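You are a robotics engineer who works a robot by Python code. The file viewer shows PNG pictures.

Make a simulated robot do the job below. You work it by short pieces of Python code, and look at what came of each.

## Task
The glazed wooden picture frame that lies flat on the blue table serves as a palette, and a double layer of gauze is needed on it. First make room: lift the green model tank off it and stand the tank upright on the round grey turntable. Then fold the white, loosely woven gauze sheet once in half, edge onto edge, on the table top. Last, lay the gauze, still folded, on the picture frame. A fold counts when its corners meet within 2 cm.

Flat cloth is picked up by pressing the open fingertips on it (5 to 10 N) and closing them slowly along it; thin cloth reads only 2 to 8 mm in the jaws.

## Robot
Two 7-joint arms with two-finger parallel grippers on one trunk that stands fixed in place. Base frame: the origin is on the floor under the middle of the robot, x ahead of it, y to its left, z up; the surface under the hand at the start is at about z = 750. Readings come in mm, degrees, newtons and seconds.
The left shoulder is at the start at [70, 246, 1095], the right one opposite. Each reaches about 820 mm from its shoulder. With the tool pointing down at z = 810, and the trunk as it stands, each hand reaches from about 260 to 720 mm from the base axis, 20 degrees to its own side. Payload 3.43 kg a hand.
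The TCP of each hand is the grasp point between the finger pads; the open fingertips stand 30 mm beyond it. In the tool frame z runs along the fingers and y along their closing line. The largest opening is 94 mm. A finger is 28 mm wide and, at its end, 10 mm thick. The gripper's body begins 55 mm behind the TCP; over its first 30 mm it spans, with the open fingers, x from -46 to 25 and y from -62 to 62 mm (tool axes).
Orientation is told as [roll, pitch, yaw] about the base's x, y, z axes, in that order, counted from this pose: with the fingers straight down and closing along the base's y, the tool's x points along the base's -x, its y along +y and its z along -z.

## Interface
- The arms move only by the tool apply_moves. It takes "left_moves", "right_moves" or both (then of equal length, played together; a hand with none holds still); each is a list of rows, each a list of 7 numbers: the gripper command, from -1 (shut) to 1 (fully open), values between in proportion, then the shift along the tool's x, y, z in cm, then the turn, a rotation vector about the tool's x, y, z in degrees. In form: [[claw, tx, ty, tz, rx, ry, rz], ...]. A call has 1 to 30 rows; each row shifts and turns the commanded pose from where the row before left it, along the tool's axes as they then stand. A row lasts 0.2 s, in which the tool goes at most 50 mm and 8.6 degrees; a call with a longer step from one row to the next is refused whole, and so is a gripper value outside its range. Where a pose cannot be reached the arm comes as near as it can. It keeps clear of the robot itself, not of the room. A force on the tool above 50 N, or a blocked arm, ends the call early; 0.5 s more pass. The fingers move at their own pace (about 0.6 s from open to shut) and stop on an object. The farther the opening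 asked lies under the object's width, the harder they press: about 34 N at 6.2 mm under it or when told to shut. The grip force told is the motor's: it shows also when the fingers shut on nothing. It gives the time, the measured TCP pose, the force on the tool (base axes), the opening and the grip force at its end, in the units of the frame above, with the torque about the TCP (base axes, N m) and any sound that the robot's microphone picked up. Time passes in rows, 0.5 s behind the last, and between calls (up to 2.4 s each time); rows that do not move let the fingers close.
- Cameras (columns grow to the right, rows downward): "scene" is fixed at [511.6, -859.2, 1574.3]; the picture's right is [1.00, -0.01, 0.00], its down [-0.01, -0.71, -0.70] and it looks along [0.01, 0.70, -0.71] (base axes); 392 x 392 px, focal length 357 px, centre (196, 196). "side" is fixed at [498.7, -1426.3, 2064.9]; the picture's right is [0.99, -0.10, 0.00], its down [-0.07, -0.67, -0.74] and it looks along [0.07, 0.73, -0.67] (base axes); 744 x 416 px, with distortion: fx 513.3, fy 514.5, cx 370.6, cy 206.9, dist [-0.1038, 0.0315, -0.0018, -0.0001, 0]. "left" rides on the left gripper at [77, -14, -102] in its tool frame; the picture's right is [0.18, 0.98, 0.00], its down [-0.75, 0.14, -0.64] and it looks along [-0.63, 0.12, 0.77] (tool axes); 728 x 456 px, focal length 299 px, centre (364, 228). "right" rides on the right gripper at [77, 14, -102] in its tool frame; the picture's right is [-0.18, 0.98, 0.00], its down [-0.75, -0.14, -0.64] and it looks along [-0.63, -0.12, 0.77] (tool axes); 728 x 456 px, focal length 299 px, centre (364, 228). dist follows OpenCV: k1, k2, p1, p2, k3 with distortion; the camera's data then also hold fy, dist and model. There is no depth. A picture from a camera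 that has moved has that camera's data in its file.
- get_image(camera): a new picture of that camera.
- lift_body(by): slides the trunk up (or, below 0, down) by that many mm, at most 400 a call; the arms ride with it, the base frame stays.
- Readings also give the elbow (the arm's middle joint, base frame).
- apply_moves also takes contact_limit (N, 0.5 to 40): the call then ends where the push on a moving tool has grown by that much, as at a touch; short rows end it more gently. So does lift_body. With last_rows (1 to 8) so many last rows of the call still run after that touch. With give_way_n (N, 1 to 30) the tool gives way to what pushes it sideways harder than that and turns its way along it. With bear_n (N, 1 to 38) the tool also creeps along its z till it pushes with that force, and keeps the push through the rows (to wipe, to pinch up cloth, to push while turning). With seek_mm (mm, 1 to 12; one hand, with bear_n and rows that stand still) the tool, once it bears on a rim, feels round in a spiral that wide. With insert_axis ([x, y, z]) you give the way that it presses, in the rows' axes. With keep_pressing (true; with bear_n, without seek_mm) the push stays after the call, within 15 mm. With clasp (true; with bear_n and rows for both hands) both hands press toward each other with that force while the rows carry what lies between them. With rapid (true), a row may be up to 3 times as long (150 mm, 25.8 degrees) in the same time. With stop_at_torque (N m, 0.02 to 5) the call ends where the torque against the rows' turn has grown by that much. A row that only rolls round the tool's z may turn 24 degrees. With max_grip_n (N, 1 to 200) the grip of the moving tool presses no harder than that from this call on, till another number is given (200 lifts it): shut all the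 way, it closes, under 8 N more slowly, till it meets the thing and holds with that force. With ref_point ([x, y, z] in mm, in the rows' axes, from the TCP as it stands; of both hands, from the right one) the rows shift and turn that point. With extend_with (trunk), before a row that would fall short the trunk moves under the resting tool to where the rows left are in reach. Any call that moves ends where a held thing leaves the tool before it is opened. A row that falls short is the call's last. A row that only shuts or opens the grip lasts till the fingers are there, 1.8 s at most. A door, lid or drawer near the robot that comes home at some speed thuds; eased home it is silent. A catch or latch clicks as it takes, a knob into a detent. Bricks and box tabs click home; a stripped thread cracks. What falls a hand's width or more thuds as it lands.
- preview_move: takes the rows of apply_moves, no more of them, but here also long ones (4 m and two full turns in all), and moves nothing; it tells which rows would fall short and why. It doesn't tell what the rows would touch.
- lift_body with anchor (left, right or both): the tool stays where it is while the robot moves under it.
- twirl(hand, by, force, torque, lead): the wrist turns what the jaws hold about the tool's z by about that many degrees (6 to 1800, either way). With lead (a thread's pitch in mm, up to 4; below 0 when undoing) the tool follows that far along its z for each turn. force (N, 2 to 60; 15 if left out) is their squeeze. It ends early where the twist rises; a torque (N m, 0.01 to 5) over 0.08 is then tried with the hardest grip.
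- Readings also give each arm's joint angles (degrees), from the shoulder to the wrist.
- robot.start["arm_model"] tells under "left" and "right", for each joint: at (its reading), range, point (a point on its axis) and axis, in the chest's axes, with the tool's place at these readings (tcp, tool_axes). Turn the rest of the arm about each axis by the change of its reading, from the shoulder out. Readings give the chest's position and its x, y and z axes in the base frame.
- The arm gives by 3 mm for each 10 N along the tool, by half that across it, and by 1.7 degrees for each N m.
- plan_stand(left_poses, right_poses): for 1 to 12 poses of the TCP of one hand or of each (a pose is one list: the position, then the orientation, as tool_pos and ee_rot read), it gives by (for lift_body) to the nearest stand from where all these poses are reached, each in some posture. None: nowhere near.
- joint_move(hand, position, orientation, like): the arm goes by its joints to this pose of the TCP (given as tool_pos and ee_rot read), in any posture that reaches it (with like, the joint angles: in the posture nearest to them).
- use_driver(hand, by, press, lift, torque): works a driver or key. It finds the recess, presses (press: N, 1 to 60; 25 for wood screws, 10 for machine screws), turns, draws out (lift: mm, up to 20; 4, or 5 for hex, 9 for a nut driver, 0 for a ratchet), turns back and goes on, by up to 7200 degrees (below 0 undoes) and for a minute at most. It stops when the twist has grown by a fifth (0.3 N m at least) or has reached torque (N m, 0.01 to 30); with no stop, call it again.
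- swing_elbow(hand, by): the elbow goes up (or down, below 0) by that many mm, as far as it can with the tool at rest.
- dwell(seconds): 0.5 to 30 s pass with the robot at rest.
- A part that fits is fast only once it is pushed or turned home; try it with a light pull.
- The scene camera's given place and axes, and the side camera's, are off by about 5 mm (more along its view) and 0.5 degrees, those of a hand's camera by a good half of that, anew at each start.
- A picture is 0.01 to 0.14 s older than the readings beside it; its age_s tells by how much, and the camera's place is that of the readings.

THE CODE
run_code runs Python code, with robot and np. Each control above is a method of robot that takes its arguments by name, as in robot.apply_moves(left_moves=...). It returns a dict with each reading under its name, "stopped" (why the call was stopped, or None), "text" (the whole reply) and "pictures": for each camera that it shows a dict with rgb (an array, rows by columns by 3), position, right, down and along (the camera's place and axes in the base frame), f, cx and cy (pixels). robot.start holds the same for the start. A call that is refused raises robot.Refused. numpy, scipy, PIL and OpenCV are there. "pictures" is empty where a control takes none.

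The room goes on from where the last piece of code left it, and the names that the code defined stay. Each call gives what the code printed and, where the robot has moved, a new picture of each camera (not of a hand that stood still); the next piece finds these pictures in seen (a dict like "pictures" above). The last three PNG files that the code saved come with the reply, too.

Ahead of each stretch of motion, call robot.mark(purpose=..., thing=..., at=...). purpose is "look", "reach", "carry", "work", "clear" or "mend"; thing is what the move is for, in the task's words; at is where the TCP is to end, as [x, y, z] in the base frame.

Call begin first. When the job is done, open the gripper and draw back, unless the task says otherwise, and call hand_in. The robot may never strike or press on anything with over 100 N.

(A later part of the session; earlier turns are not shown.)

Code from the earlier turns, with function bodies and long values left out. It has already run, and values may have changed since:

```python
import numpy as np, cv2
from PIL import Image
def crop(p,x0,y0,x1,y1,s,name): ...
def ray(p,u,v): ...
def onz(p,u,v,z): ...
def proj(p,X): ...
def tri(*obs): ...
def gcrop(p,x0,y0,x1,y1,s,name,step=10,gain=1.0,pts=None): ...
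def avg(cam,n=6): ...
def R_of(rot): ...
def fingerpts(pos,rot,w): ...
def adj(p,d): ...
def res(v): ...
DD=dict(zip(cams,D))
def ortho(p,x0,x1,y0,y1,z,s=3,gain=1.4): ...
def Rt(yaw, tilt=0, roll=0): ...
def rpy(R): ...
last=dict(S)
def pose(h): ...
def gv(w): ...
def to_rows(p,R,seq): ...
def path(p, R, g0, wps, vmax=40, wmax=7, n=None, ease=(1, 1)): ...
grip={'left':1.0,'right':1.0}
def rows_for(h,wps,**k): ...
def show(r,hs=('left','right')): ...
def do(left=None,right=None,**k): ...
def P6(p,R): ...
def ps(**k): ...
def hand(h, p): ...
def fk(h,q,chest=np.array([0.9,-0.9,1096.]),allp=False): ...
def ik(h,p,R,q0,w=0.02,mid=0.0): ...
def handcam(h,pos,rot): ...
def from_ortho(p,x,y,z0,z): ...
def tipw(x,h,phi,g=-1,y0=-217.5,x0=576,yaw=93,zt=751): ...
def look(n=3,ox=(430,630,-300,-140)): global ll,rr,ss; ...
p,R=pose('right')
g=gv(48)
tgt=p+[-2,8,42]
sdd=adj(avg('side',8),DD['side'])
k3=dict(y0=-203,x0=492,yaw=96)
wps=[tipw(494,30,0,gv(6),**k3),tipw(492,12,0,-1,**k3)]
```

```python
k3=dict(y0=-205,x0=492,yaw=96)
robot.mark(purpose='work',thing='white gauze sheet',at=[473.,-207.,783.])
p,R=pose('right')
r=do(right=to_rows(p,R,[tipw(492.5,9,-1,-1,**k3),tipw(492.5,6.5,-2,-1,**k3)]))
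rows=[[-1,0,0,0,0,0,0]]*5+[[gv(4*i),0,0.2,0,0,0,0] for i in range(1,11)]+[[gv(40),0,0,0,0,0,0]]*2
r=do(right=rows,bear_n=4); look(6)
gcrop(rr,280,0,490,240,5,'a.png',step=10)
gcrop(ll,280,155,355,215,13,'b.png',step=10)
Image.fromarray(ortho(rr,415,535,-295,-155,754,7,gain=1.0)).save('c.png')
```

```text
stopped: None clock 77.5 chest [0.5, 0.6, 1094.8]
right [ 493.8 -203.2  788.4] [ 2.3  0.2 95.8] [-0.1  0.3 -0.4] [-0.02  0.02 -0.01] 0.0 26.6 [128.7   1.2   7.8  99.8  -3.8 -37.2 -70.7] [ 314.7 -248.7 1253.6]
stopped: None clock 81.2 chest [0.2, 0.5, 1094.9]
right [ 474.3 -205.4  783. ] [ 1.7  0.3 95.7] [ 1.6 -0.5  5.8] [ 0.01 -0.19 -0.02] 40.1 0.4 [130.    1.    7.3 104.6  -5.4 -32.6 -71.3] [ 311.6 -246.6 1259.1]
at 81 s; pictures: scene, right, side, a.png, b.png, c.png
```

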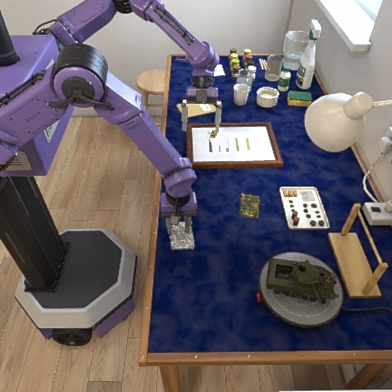

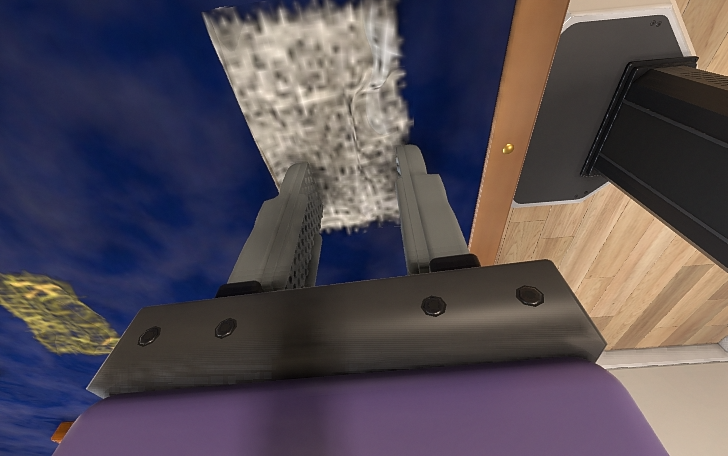

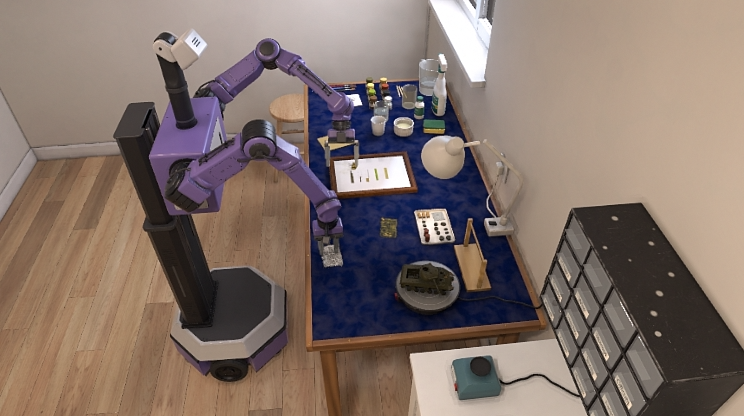

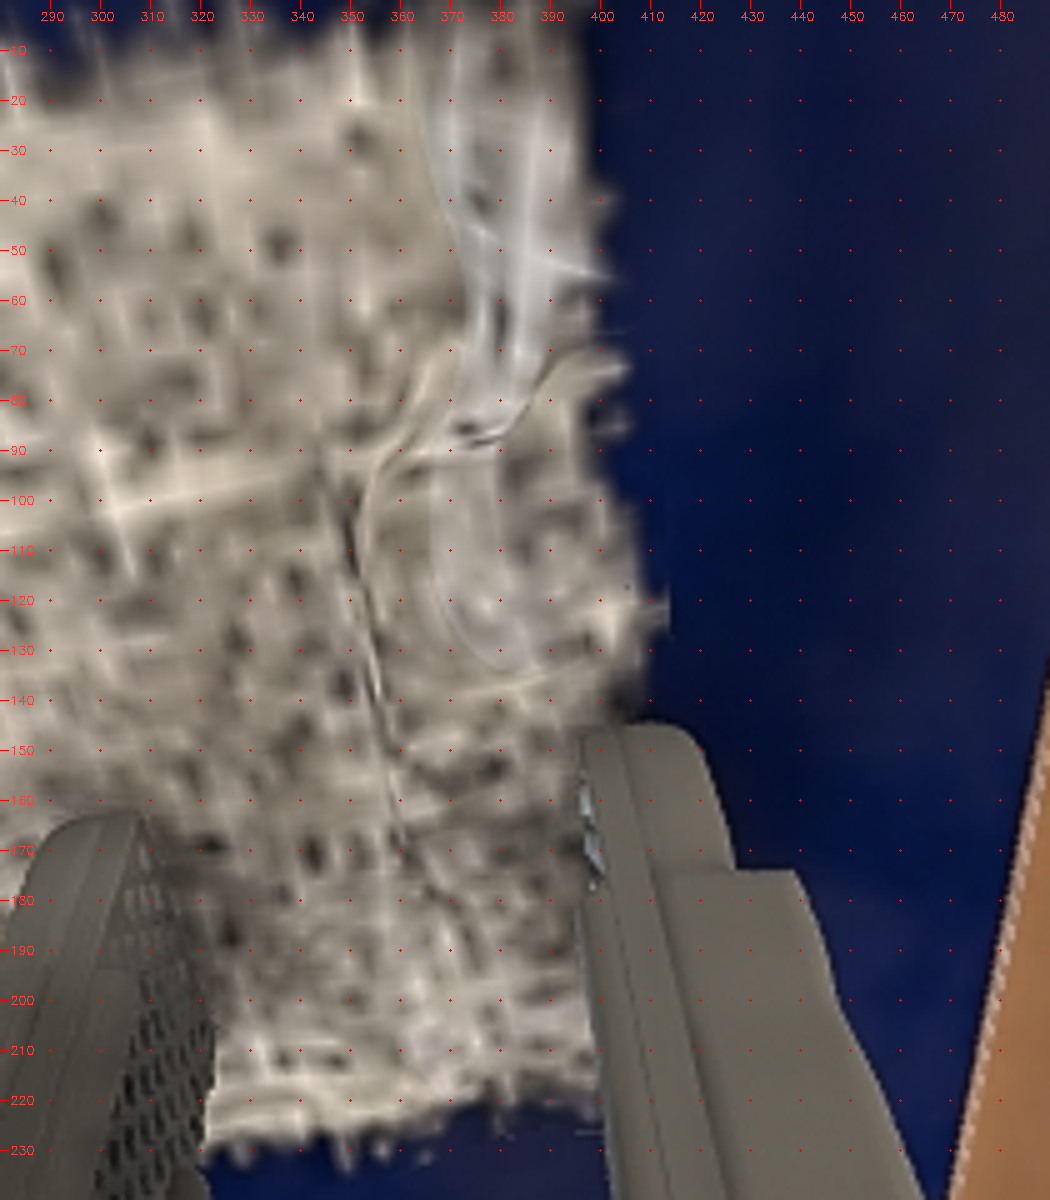

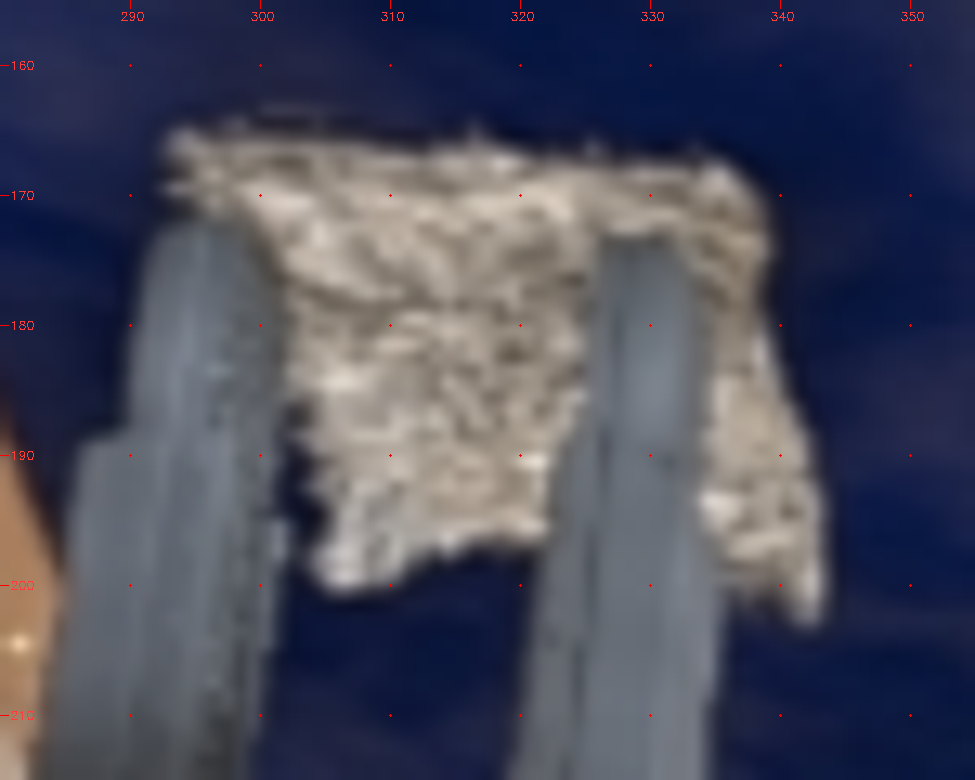

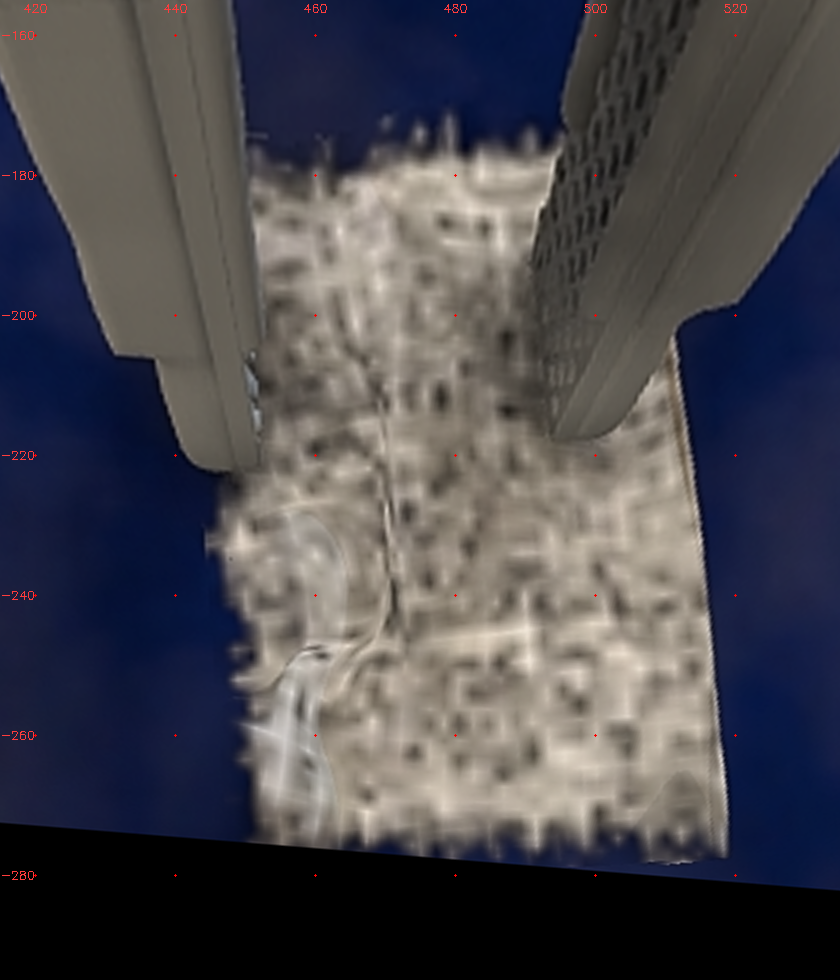

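```python
p,R=pose('right')
k4=dict(y0=-224,x0=491,yaw=94)
wps=[(p+[0,0,12],R,gv(40)),tipw(490,40,0,gv(22),**k4)]
robot.mark(purpose='clear',thing='white gauze sheet',at=list(map(float,wps[-1][0])))
r=do(right=rows_for('right',wps,vmax=12)); look(6)
Image.fromarray(np.hstack([ortho(rr,425,535,-295,-155,754,6,gain=1.0),ortho(ll,425,535,-295,-155,754,6,gain=1.0)])).save('a.png')
gcrop(ll,285,155,360,215,13,'b.png',step=10)
Image.fromarray(ortho(ss,480,850,50,340,762,3,gain=1.0)).save('c.png')
```

```text
stopped: None clock 83.3 chest [0.5, 0.4, 1094.8]
right [ 490.2 -225.6  819.5] [ 0.6 -0.1 94.4] [1.4 0.3 0.3] [-0.02 -0.04  0.01] 22.4 0.2 [134.8   4.4   6.3 104.3  -4.5 -37.4 -71.3] [ 296.7 -266.9 1277. ]
at 83 s; pictures: scene, right, side, a.png, b.png, c.png
```

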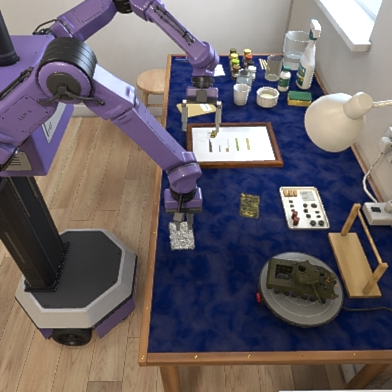

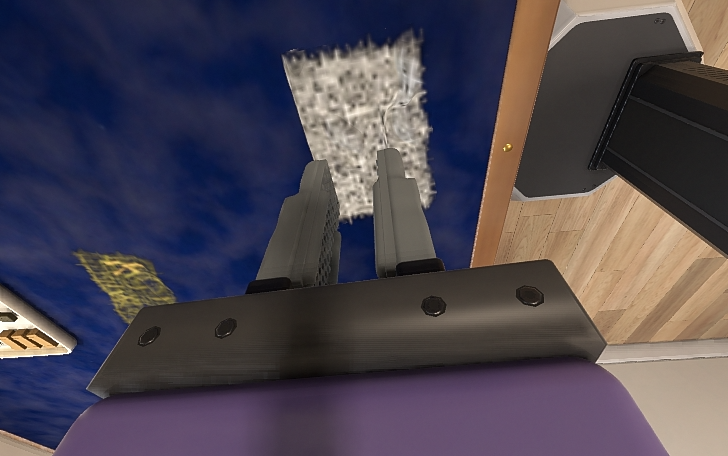

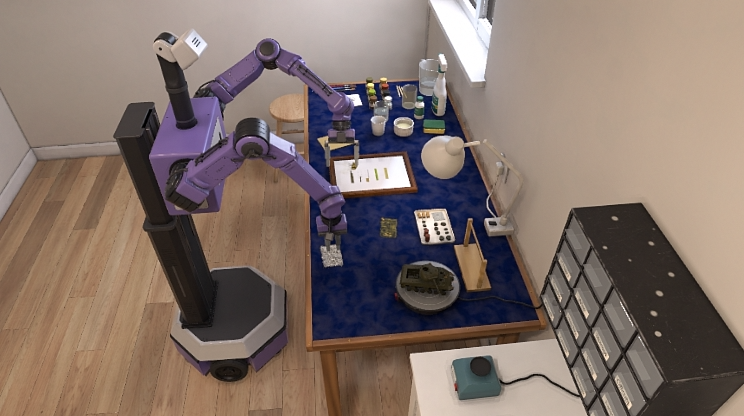

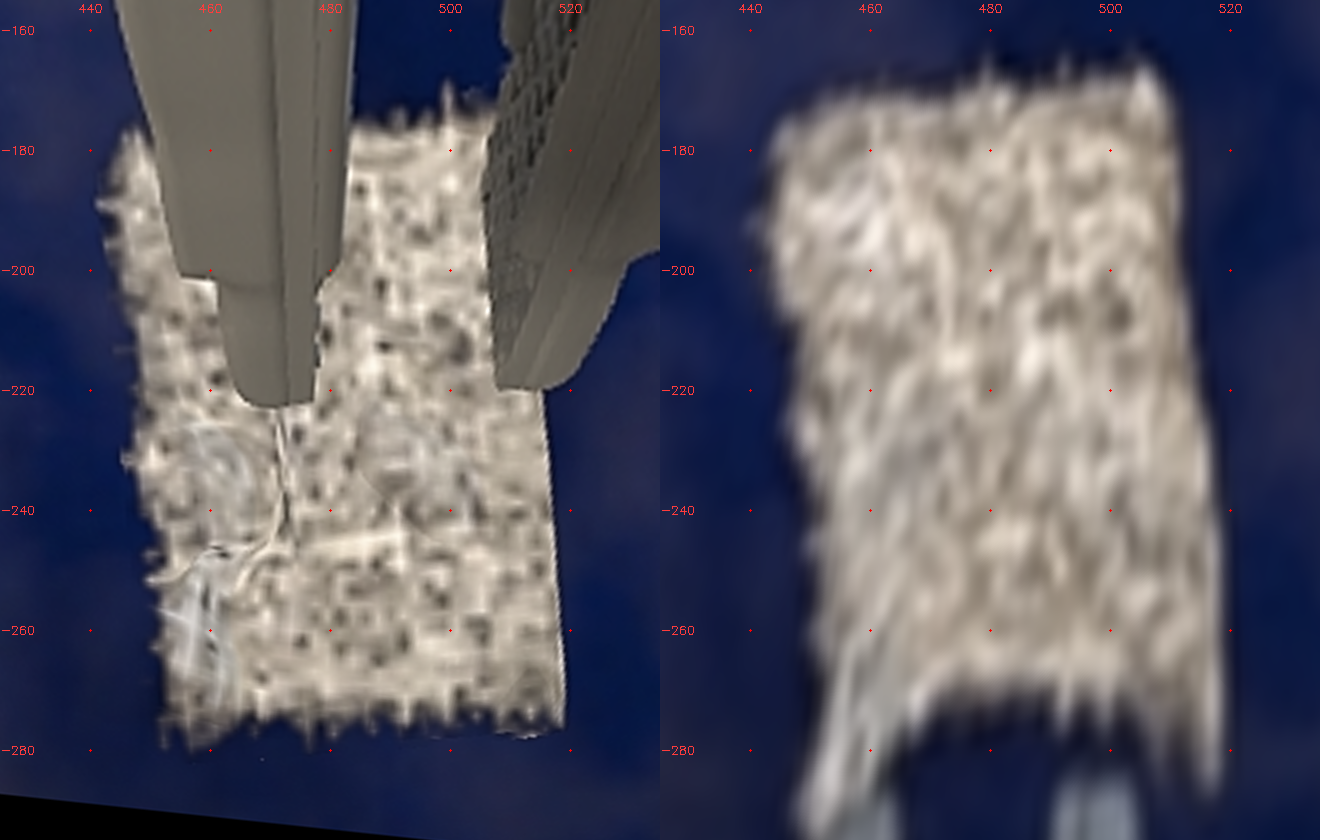

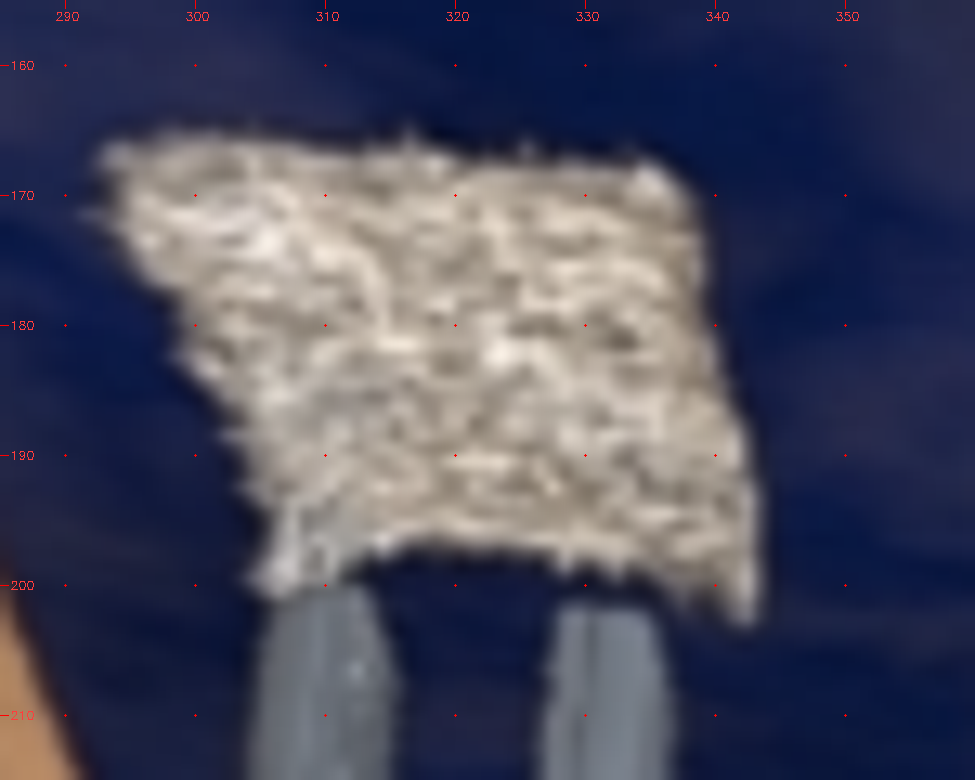

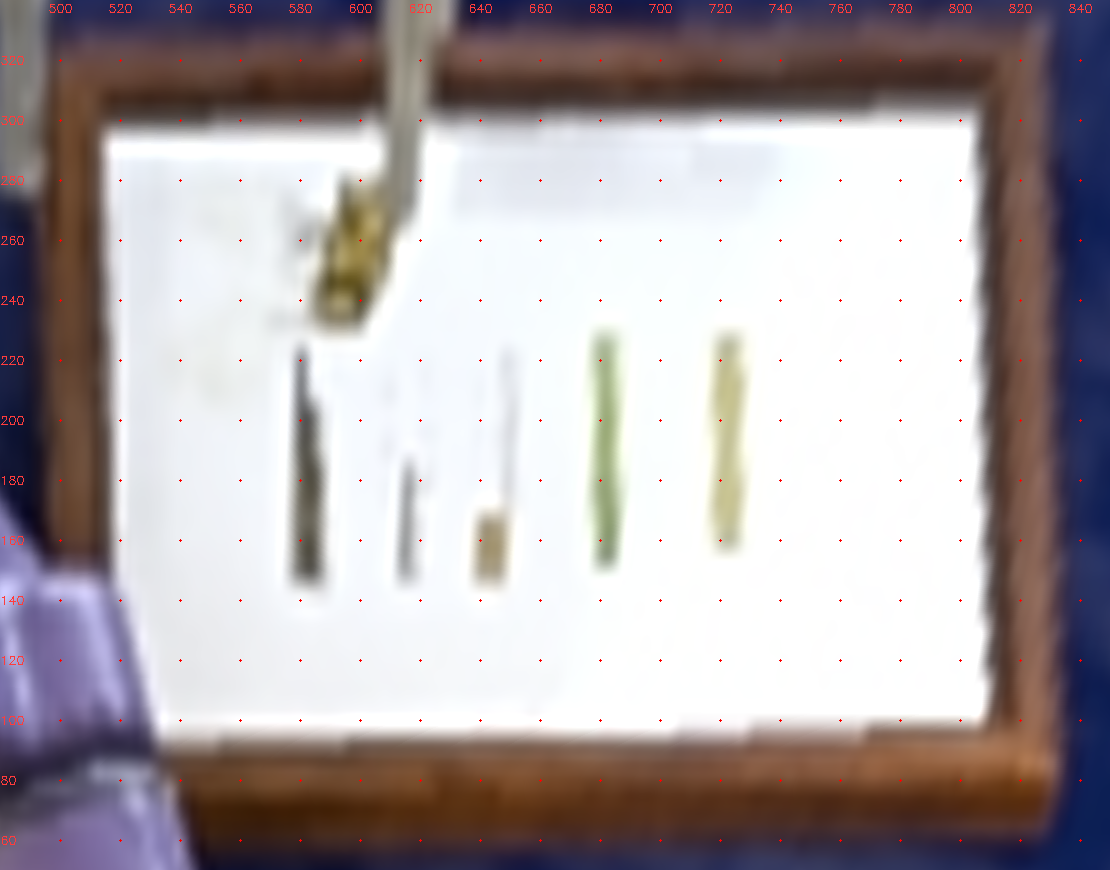

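```python
look(10)
gcrop(rr,360,15,450,135,9,'a.png',step=10)
gcrop(ll,286,158,326,210,18,'b.png',step=5)
gcrop(rr,370,140,450,230,9,'c.png',step=10)
```

```text
at 83 s; pictures: a.png, b.png, c.png
```

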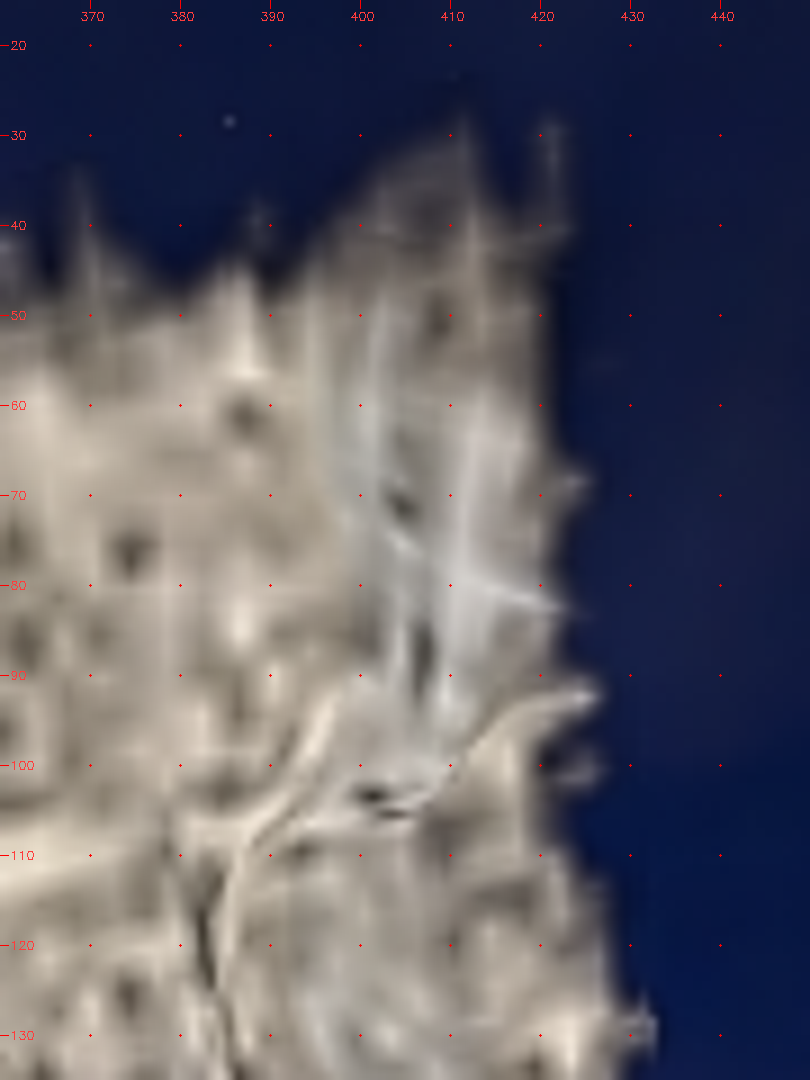

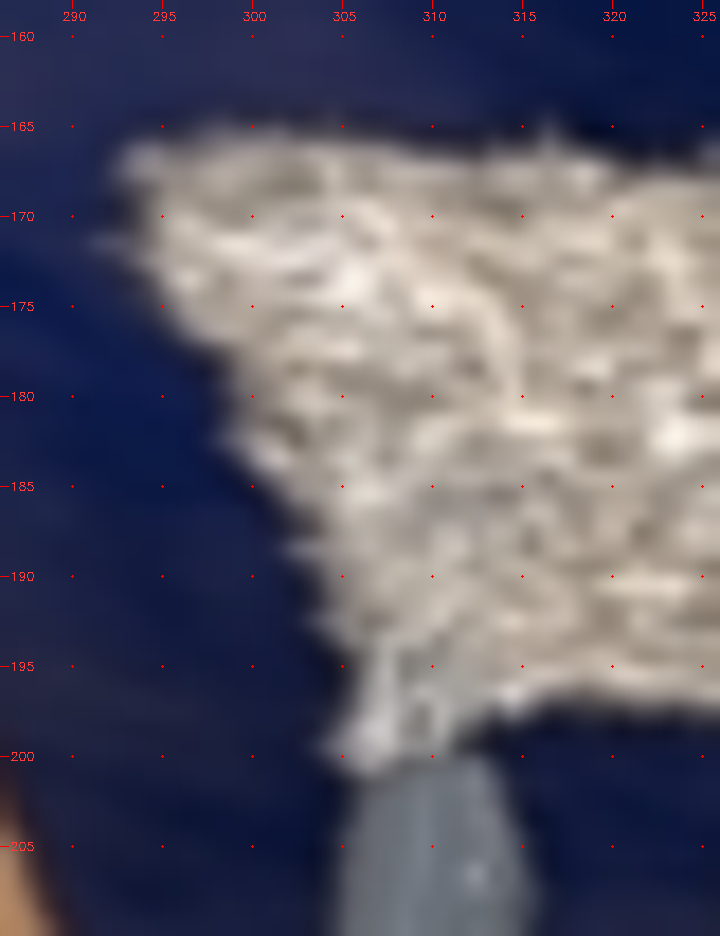

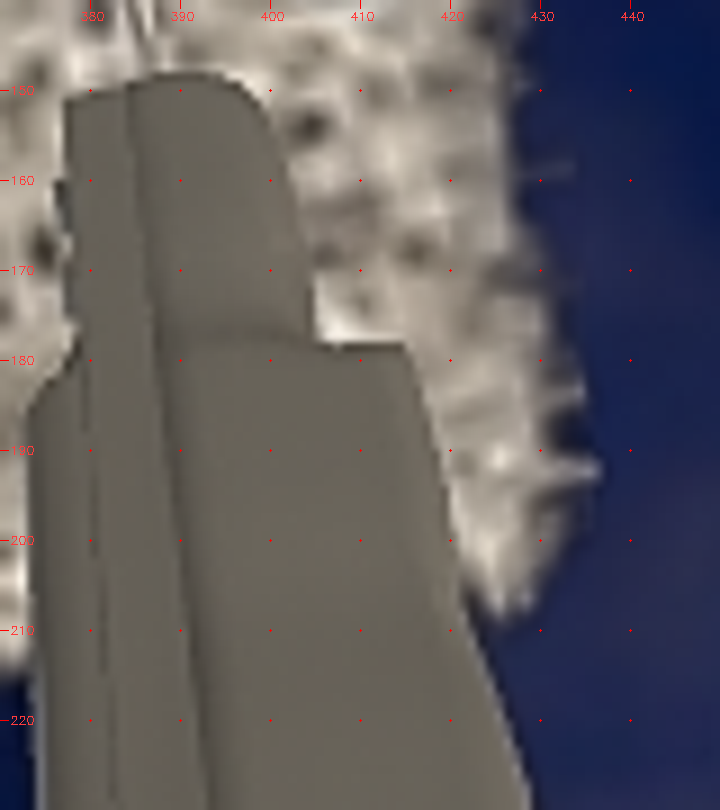

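```python
print('top -y',tri((rr,417,60),(ll,306,200.5)),'bot -y',onz(rr,419,41,753).round(1))
print('top +y',tri((rr,433,192),(ll,292.5,171.5)),'bot +y',onz(ll,293,166.5,753).round(1))
g=gv(22); k4=dict(y0=-225,x0=491,yaw=94)
w=tipw(491,7,0,g,**k4)
robot.mark(purpose='reach',thing='folded gauze',at=list(map(float,w[0])))
r=do(right=rows_for('right',[w],vmax=12))
robot.mark(purpose='work',thing='folded gauze',at=[491.,-225.,782.])
rows=[[g,0,0,0,0,0,0]]*5+[[gv(w),0,0,0,0,0,0] for w in (18.5,15,11.5,8,4.5,0,0)]
r=do(right=rows,bear_n=7); look(4)
gcrop(rr,260,30,480,280,4,'a.png',step=20)
gcrop(ll,285,155,360,215,13,'b.png',step=10)
```

```text
top -y (array([ 455.2, -269.1,  764.3]), [0.5, 0.5]) bot -y [ 453.2 -274.8  753. ]
top +y (array([ 442.6, -189.8,  754.9]), [0.8, 0.8]) bot +y [ 443.9 -178.6  753. ]
stopped: None clock 84.9 chest [0.4, 0.4, 1094.8]
right [ 490.5 -223.1  787.7] [-0.3  0.1 93.8] [ 0.7 -0.4 -0.4] [-0.01  0.01  0.  ] 22.4 0.0 [130.    3.4   5.9 102.9  -6.1 -32.2 -71.7] [ 311.2 -260.4 1262. ]
stopped: None clock 92.4 chest [-0.6, 0.2, 1094.2]
right [ 490.8 -223.7  781.4] [-0.3  0.2 93.8] [ 0.8 -1.   7.1] [-0.05 -0.01 -0.02] 1.9 17.7 [129.    3.2   5.9 102.5  -6.5 -31.6 -71.6] [ 314.4 -260.1 1255.8]
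at 92 s; pictures: scene, right, side, c.png, a.png, b.png
```

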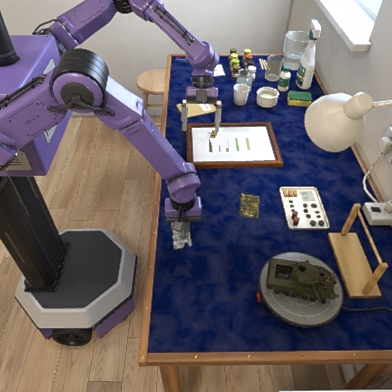

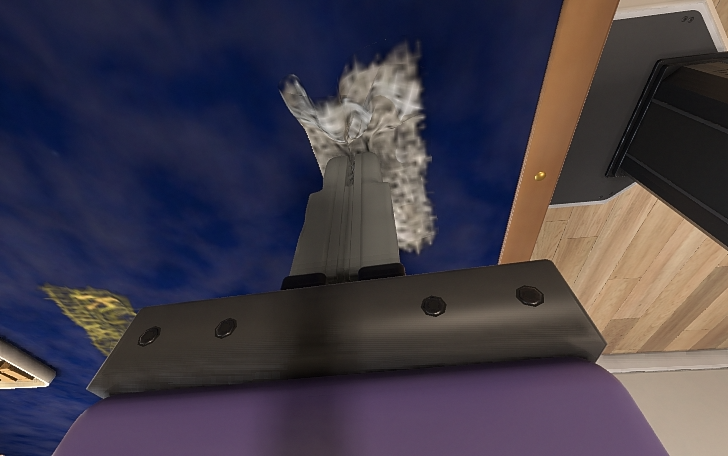

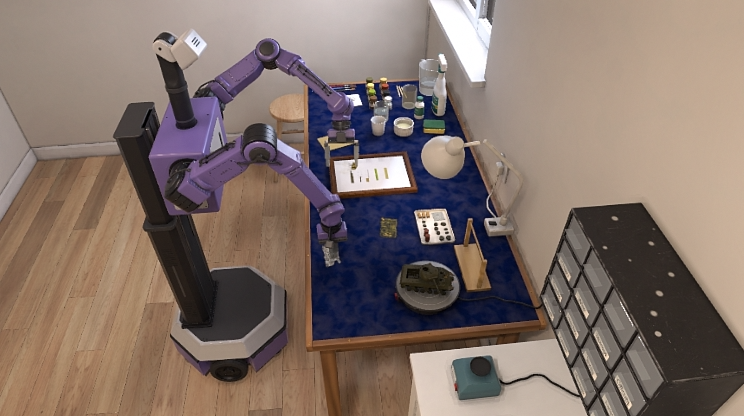

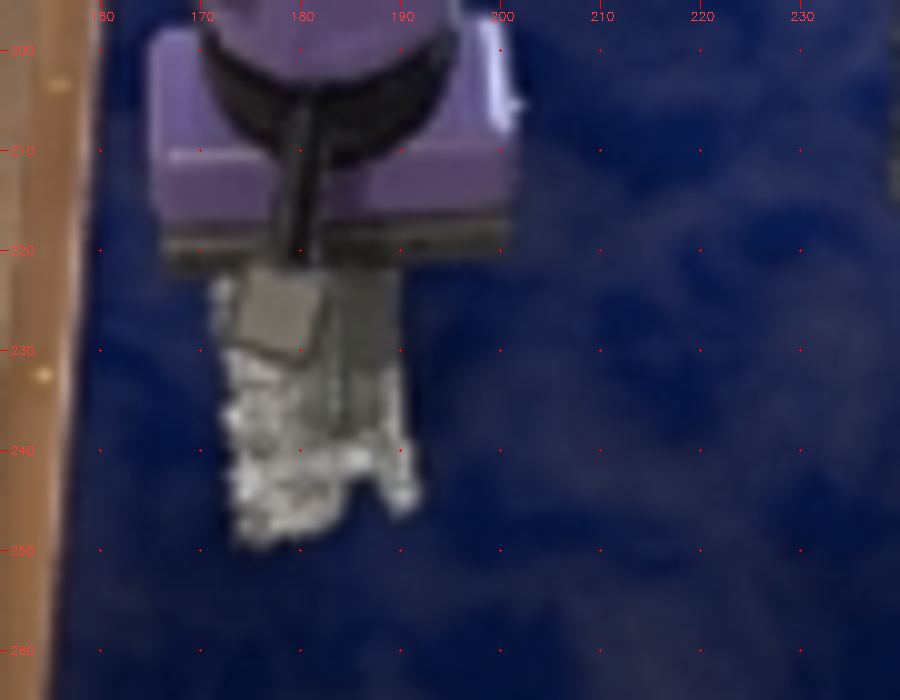

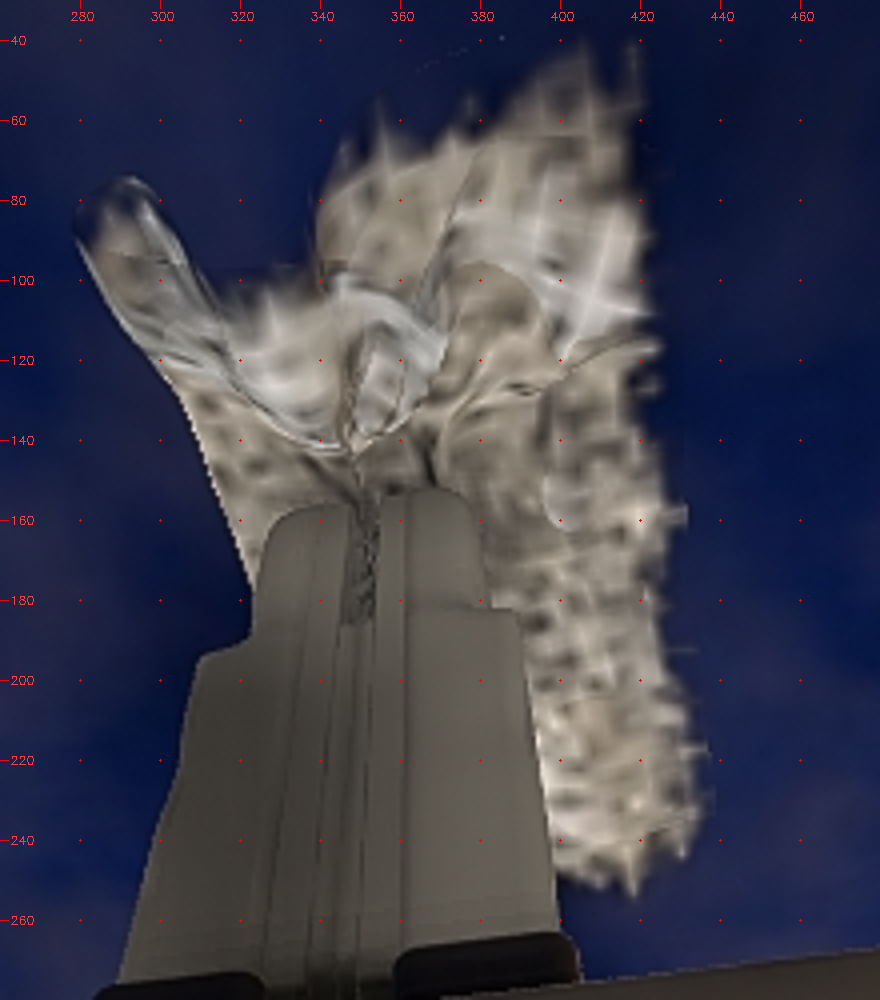

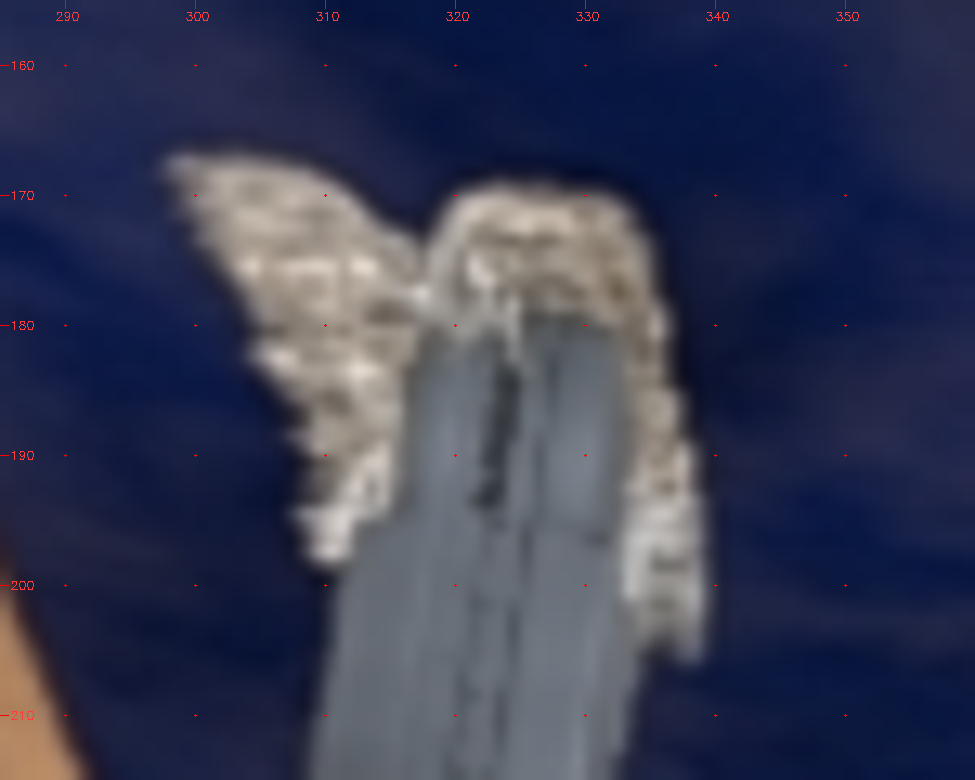

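```python
p,R=pose('right')
pl=np.array([588,138,796.])
robot.mark(purpose='carry',thing='folded gauze',at=list(map(float,pl)))
r=do(right=rows_for('right',[(p+[0,1,15],R,-1),(p+[4,14,52],Rt(90,0),-1)],vmax=10)); look(4)
gcrop(rr,260,30,480,280,4,'a.png',step=20)
gcrop(ll,280,160,365,240,11,'b.png',step=10)
```

```text
stopped: None clock 94.4 chest [0.7, 0.6, 1095.3]
right [ 494.2 -210.7  829.5] [ 0.2 -0.2 90. ] [ 0.7 -0.6  0.3] [0.02 0.   0.01] 1.8 17.5 [136.1   2.6   7.4 103.7  -2.3 -38.8 -66.1] [ 291.1 -255.3 1282.6]
at 96 s; pictures: scene, right, side, c.png, a.png, b.png
```

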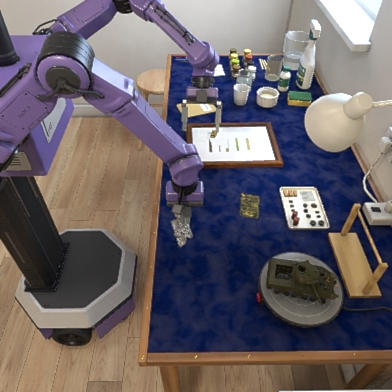

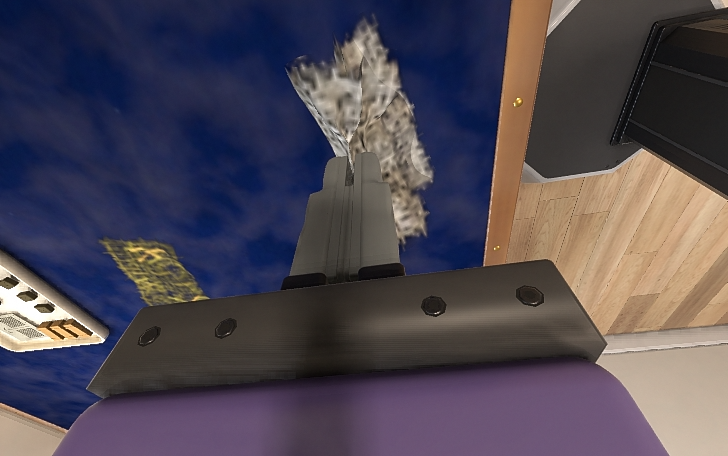

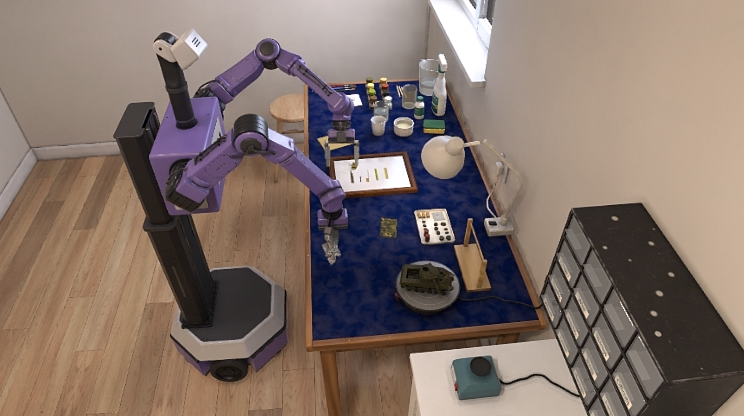

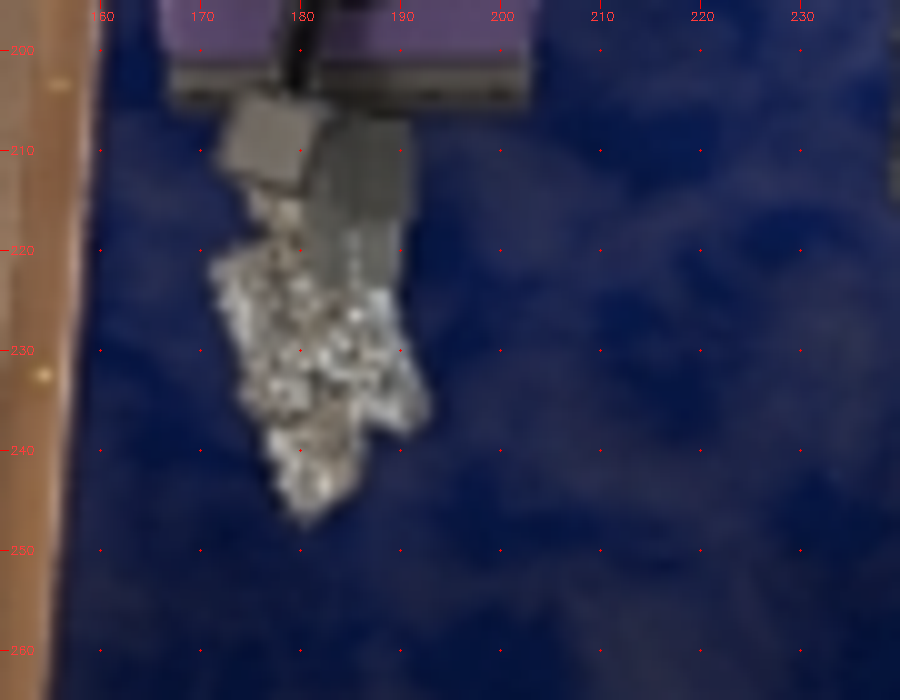

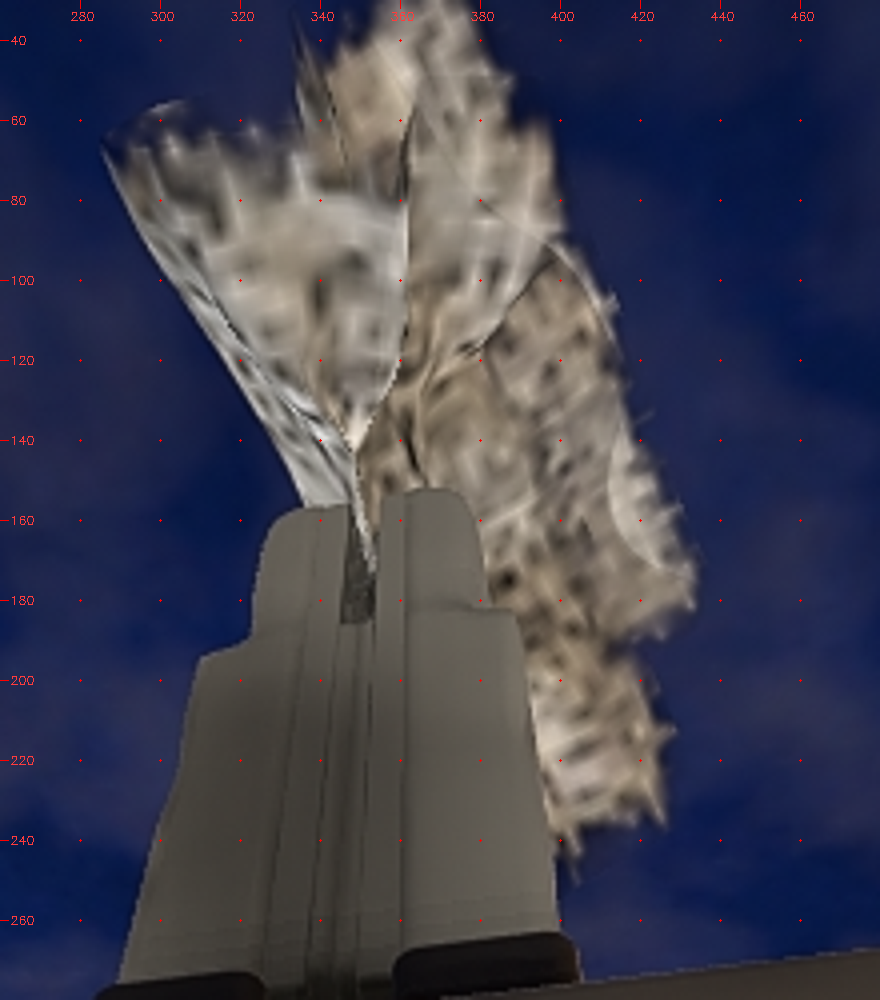

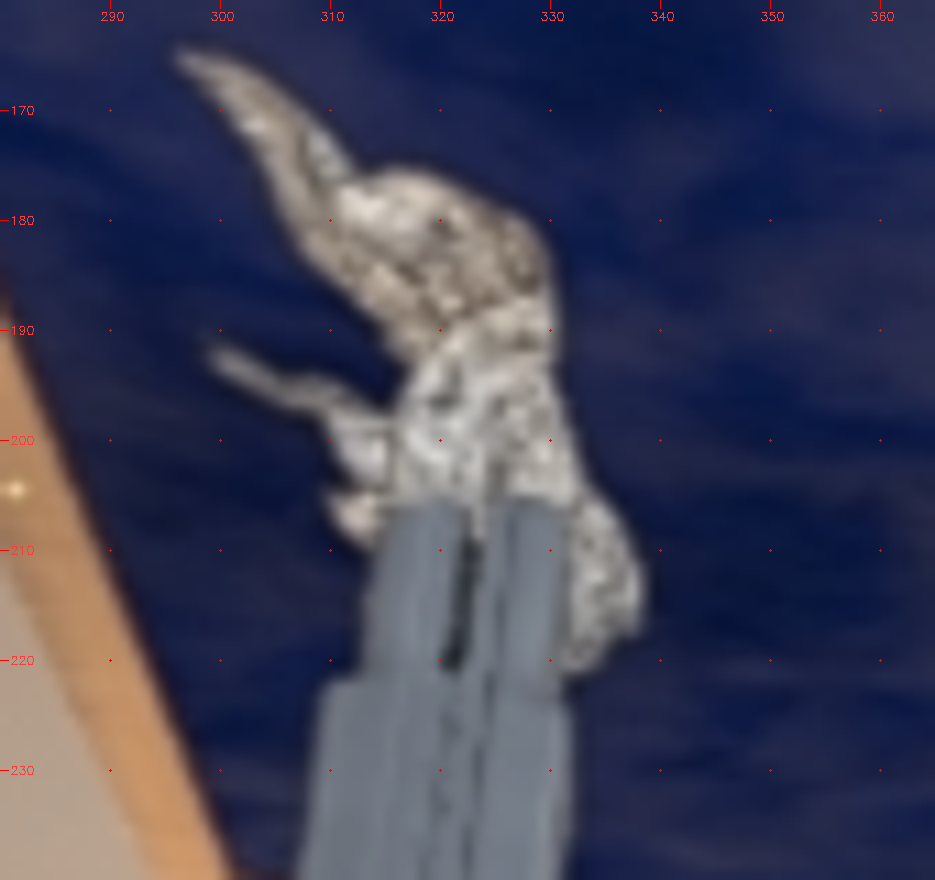

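```python
print({k:last[k] for k in last if k.startswith('right_') or k=='clock'}, grip)
look(6)
sdd=adj(avg('side',6),DD['side'])
gcrop(rr,270,5,450,260,4,'a.png',step=20)
gcrop(ll,285,155,350,230,12,'b.png',step=10)
gcrop(sdd,312,220,352,272,18,'c.png',step=5)
print('low +y corner',tri((ll,296,165),(rr,426,236)))
print('top +y corner',tri((ll,299,191.5),(rr,433,178)))
print('low -y corner',tri((rr,372,18),(ss,180.5,247.5)))
print('fold -y end',tri((rr,288,66),(ss,192,238),(ll,336,218)))
p,R=pose('right'); print('tip',p+30*R[:,2])
```

```text
{'clock': 94.4, 'right_tool_pos': [494.2, -210.7, 829.5], 'right_ee_rot': [0.2, -0.2, 90.0], 'right_ft_force': [0.7, -0.6, 0.3], 'right_ft_torque': [0.02, 0.0, 0.01], 'right_width': 1.8, 'right_finger_force': 17.5, 'right_joint angles': [136.1, 2.6, 7.4, 103.7, -2.3, -38.8, -66.1], 'right_elbow': [291.1, -255.3, 1282.6], 'right_mean force': [-0.64, -0.51, 6.4]} {'left': 1.0, 'right': -1.0}
low +y corner (array([ 458.5, -139.8,  773.4]), [1.0, 1.0])
top +y corner (array([ 455.6, -194. ,  785.5]), [0.7, 0.7])
low -y corner (array([ 477.7, -268.5,  750.9]), [1.8, 1.8])
fold -y end (array([ 512. , -264.4,  792.4]), [2.0, 2.0, 1.4])
tip [ 494.09528046 -210.5952811   799.50036554]
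at 101 s; pictures: a.png, b.png, c.png
```

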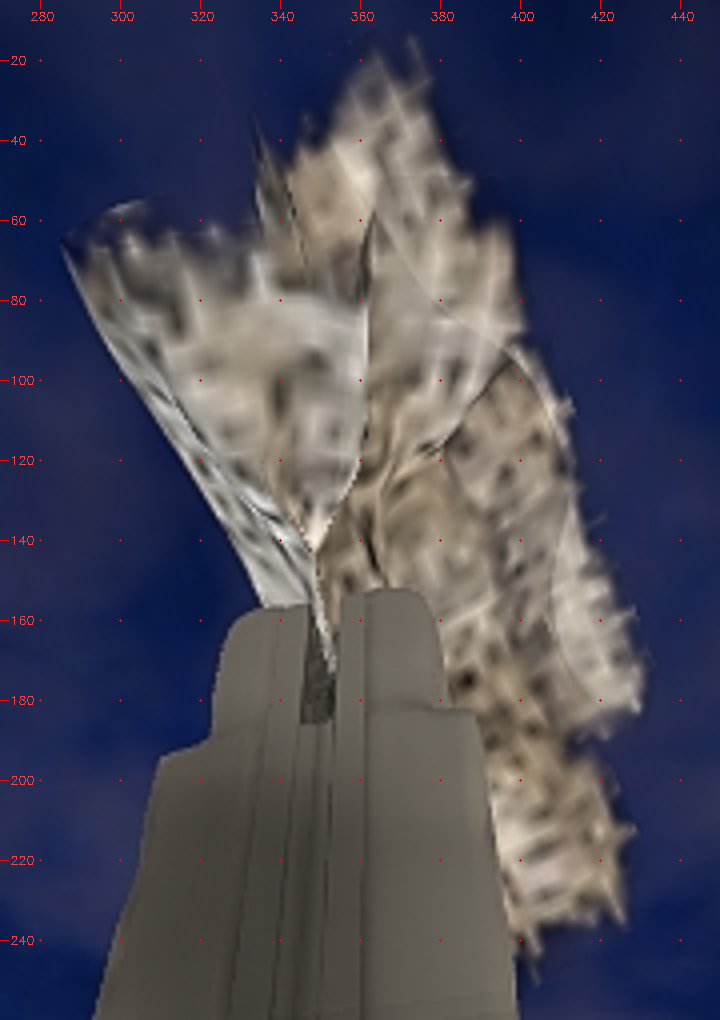

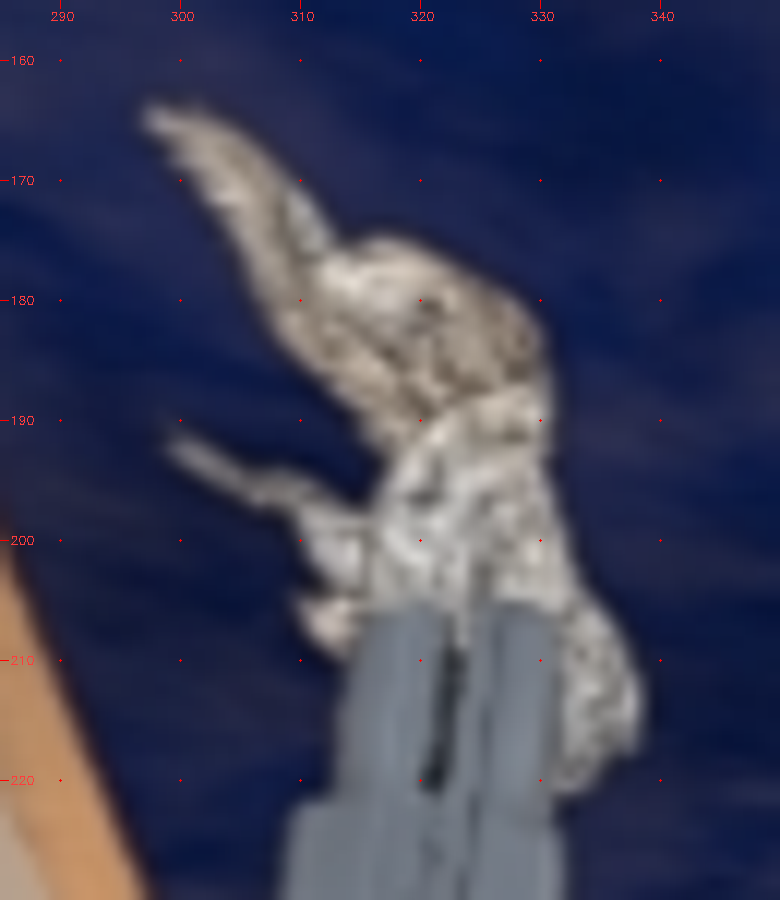

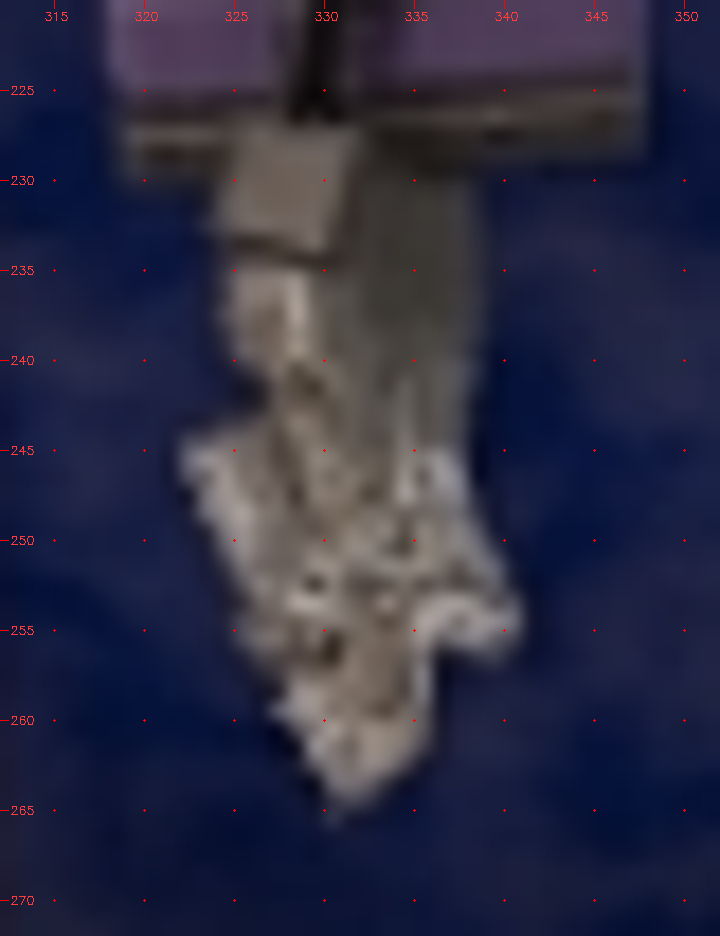

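```python
print('low +y',tri((ll,297,164.5),(rr,431,178)),'top +y',tri((ll,299,191.5),(rr,425,236)))
k5=dict(y0=-219,x0=501,yaw=96)
wps=[tipw(497,28,0,-1,y0=-215,x0=497,yaw=93),tipw(501,6,0,-1,**k5)]
robot.mark(purpose='mend',thing='folded gauze',at=list(map(float,wps[-1][0])))
r=do(right=rows_for('right',wps,vmax=7)); look(6)
gcrop(rr,260,20,480,280,4,'a.png',step=20)
gcrop(ll,285,155,360,215,13,'b.png',step=10)
Image.fromarray(np.hstack([ortho(rr,435,545,-295,-155,754,6,gain=1.0),ortho(ll,435,545,-295,-155,754,6,gain=1.0)])).save('c.png')
```

```text
low +y (array([ 451. , -173.5,  752.8]), [0.2, 0.2]) top +y (array([ 462.7, -164.3,  799.5]), [0.3, 0.3])
stopped: None clock 103.5 chest [0.7, 0.7, 1095.3]
right [ 502.1 -216.9  788.2] [ 0.  -0.4 95.7] [ 0.6 -0.1 -0.4] [ 0.01 -0.02 -0.03] 1.8 17.3 [128.7   3.9   7.2  99.8  -6.7 -34.9 -71.7] [ 313.5 -259.3 1250.8]
at 105 s; pictures: scene, right, side, a.png, b.png, c.png
```

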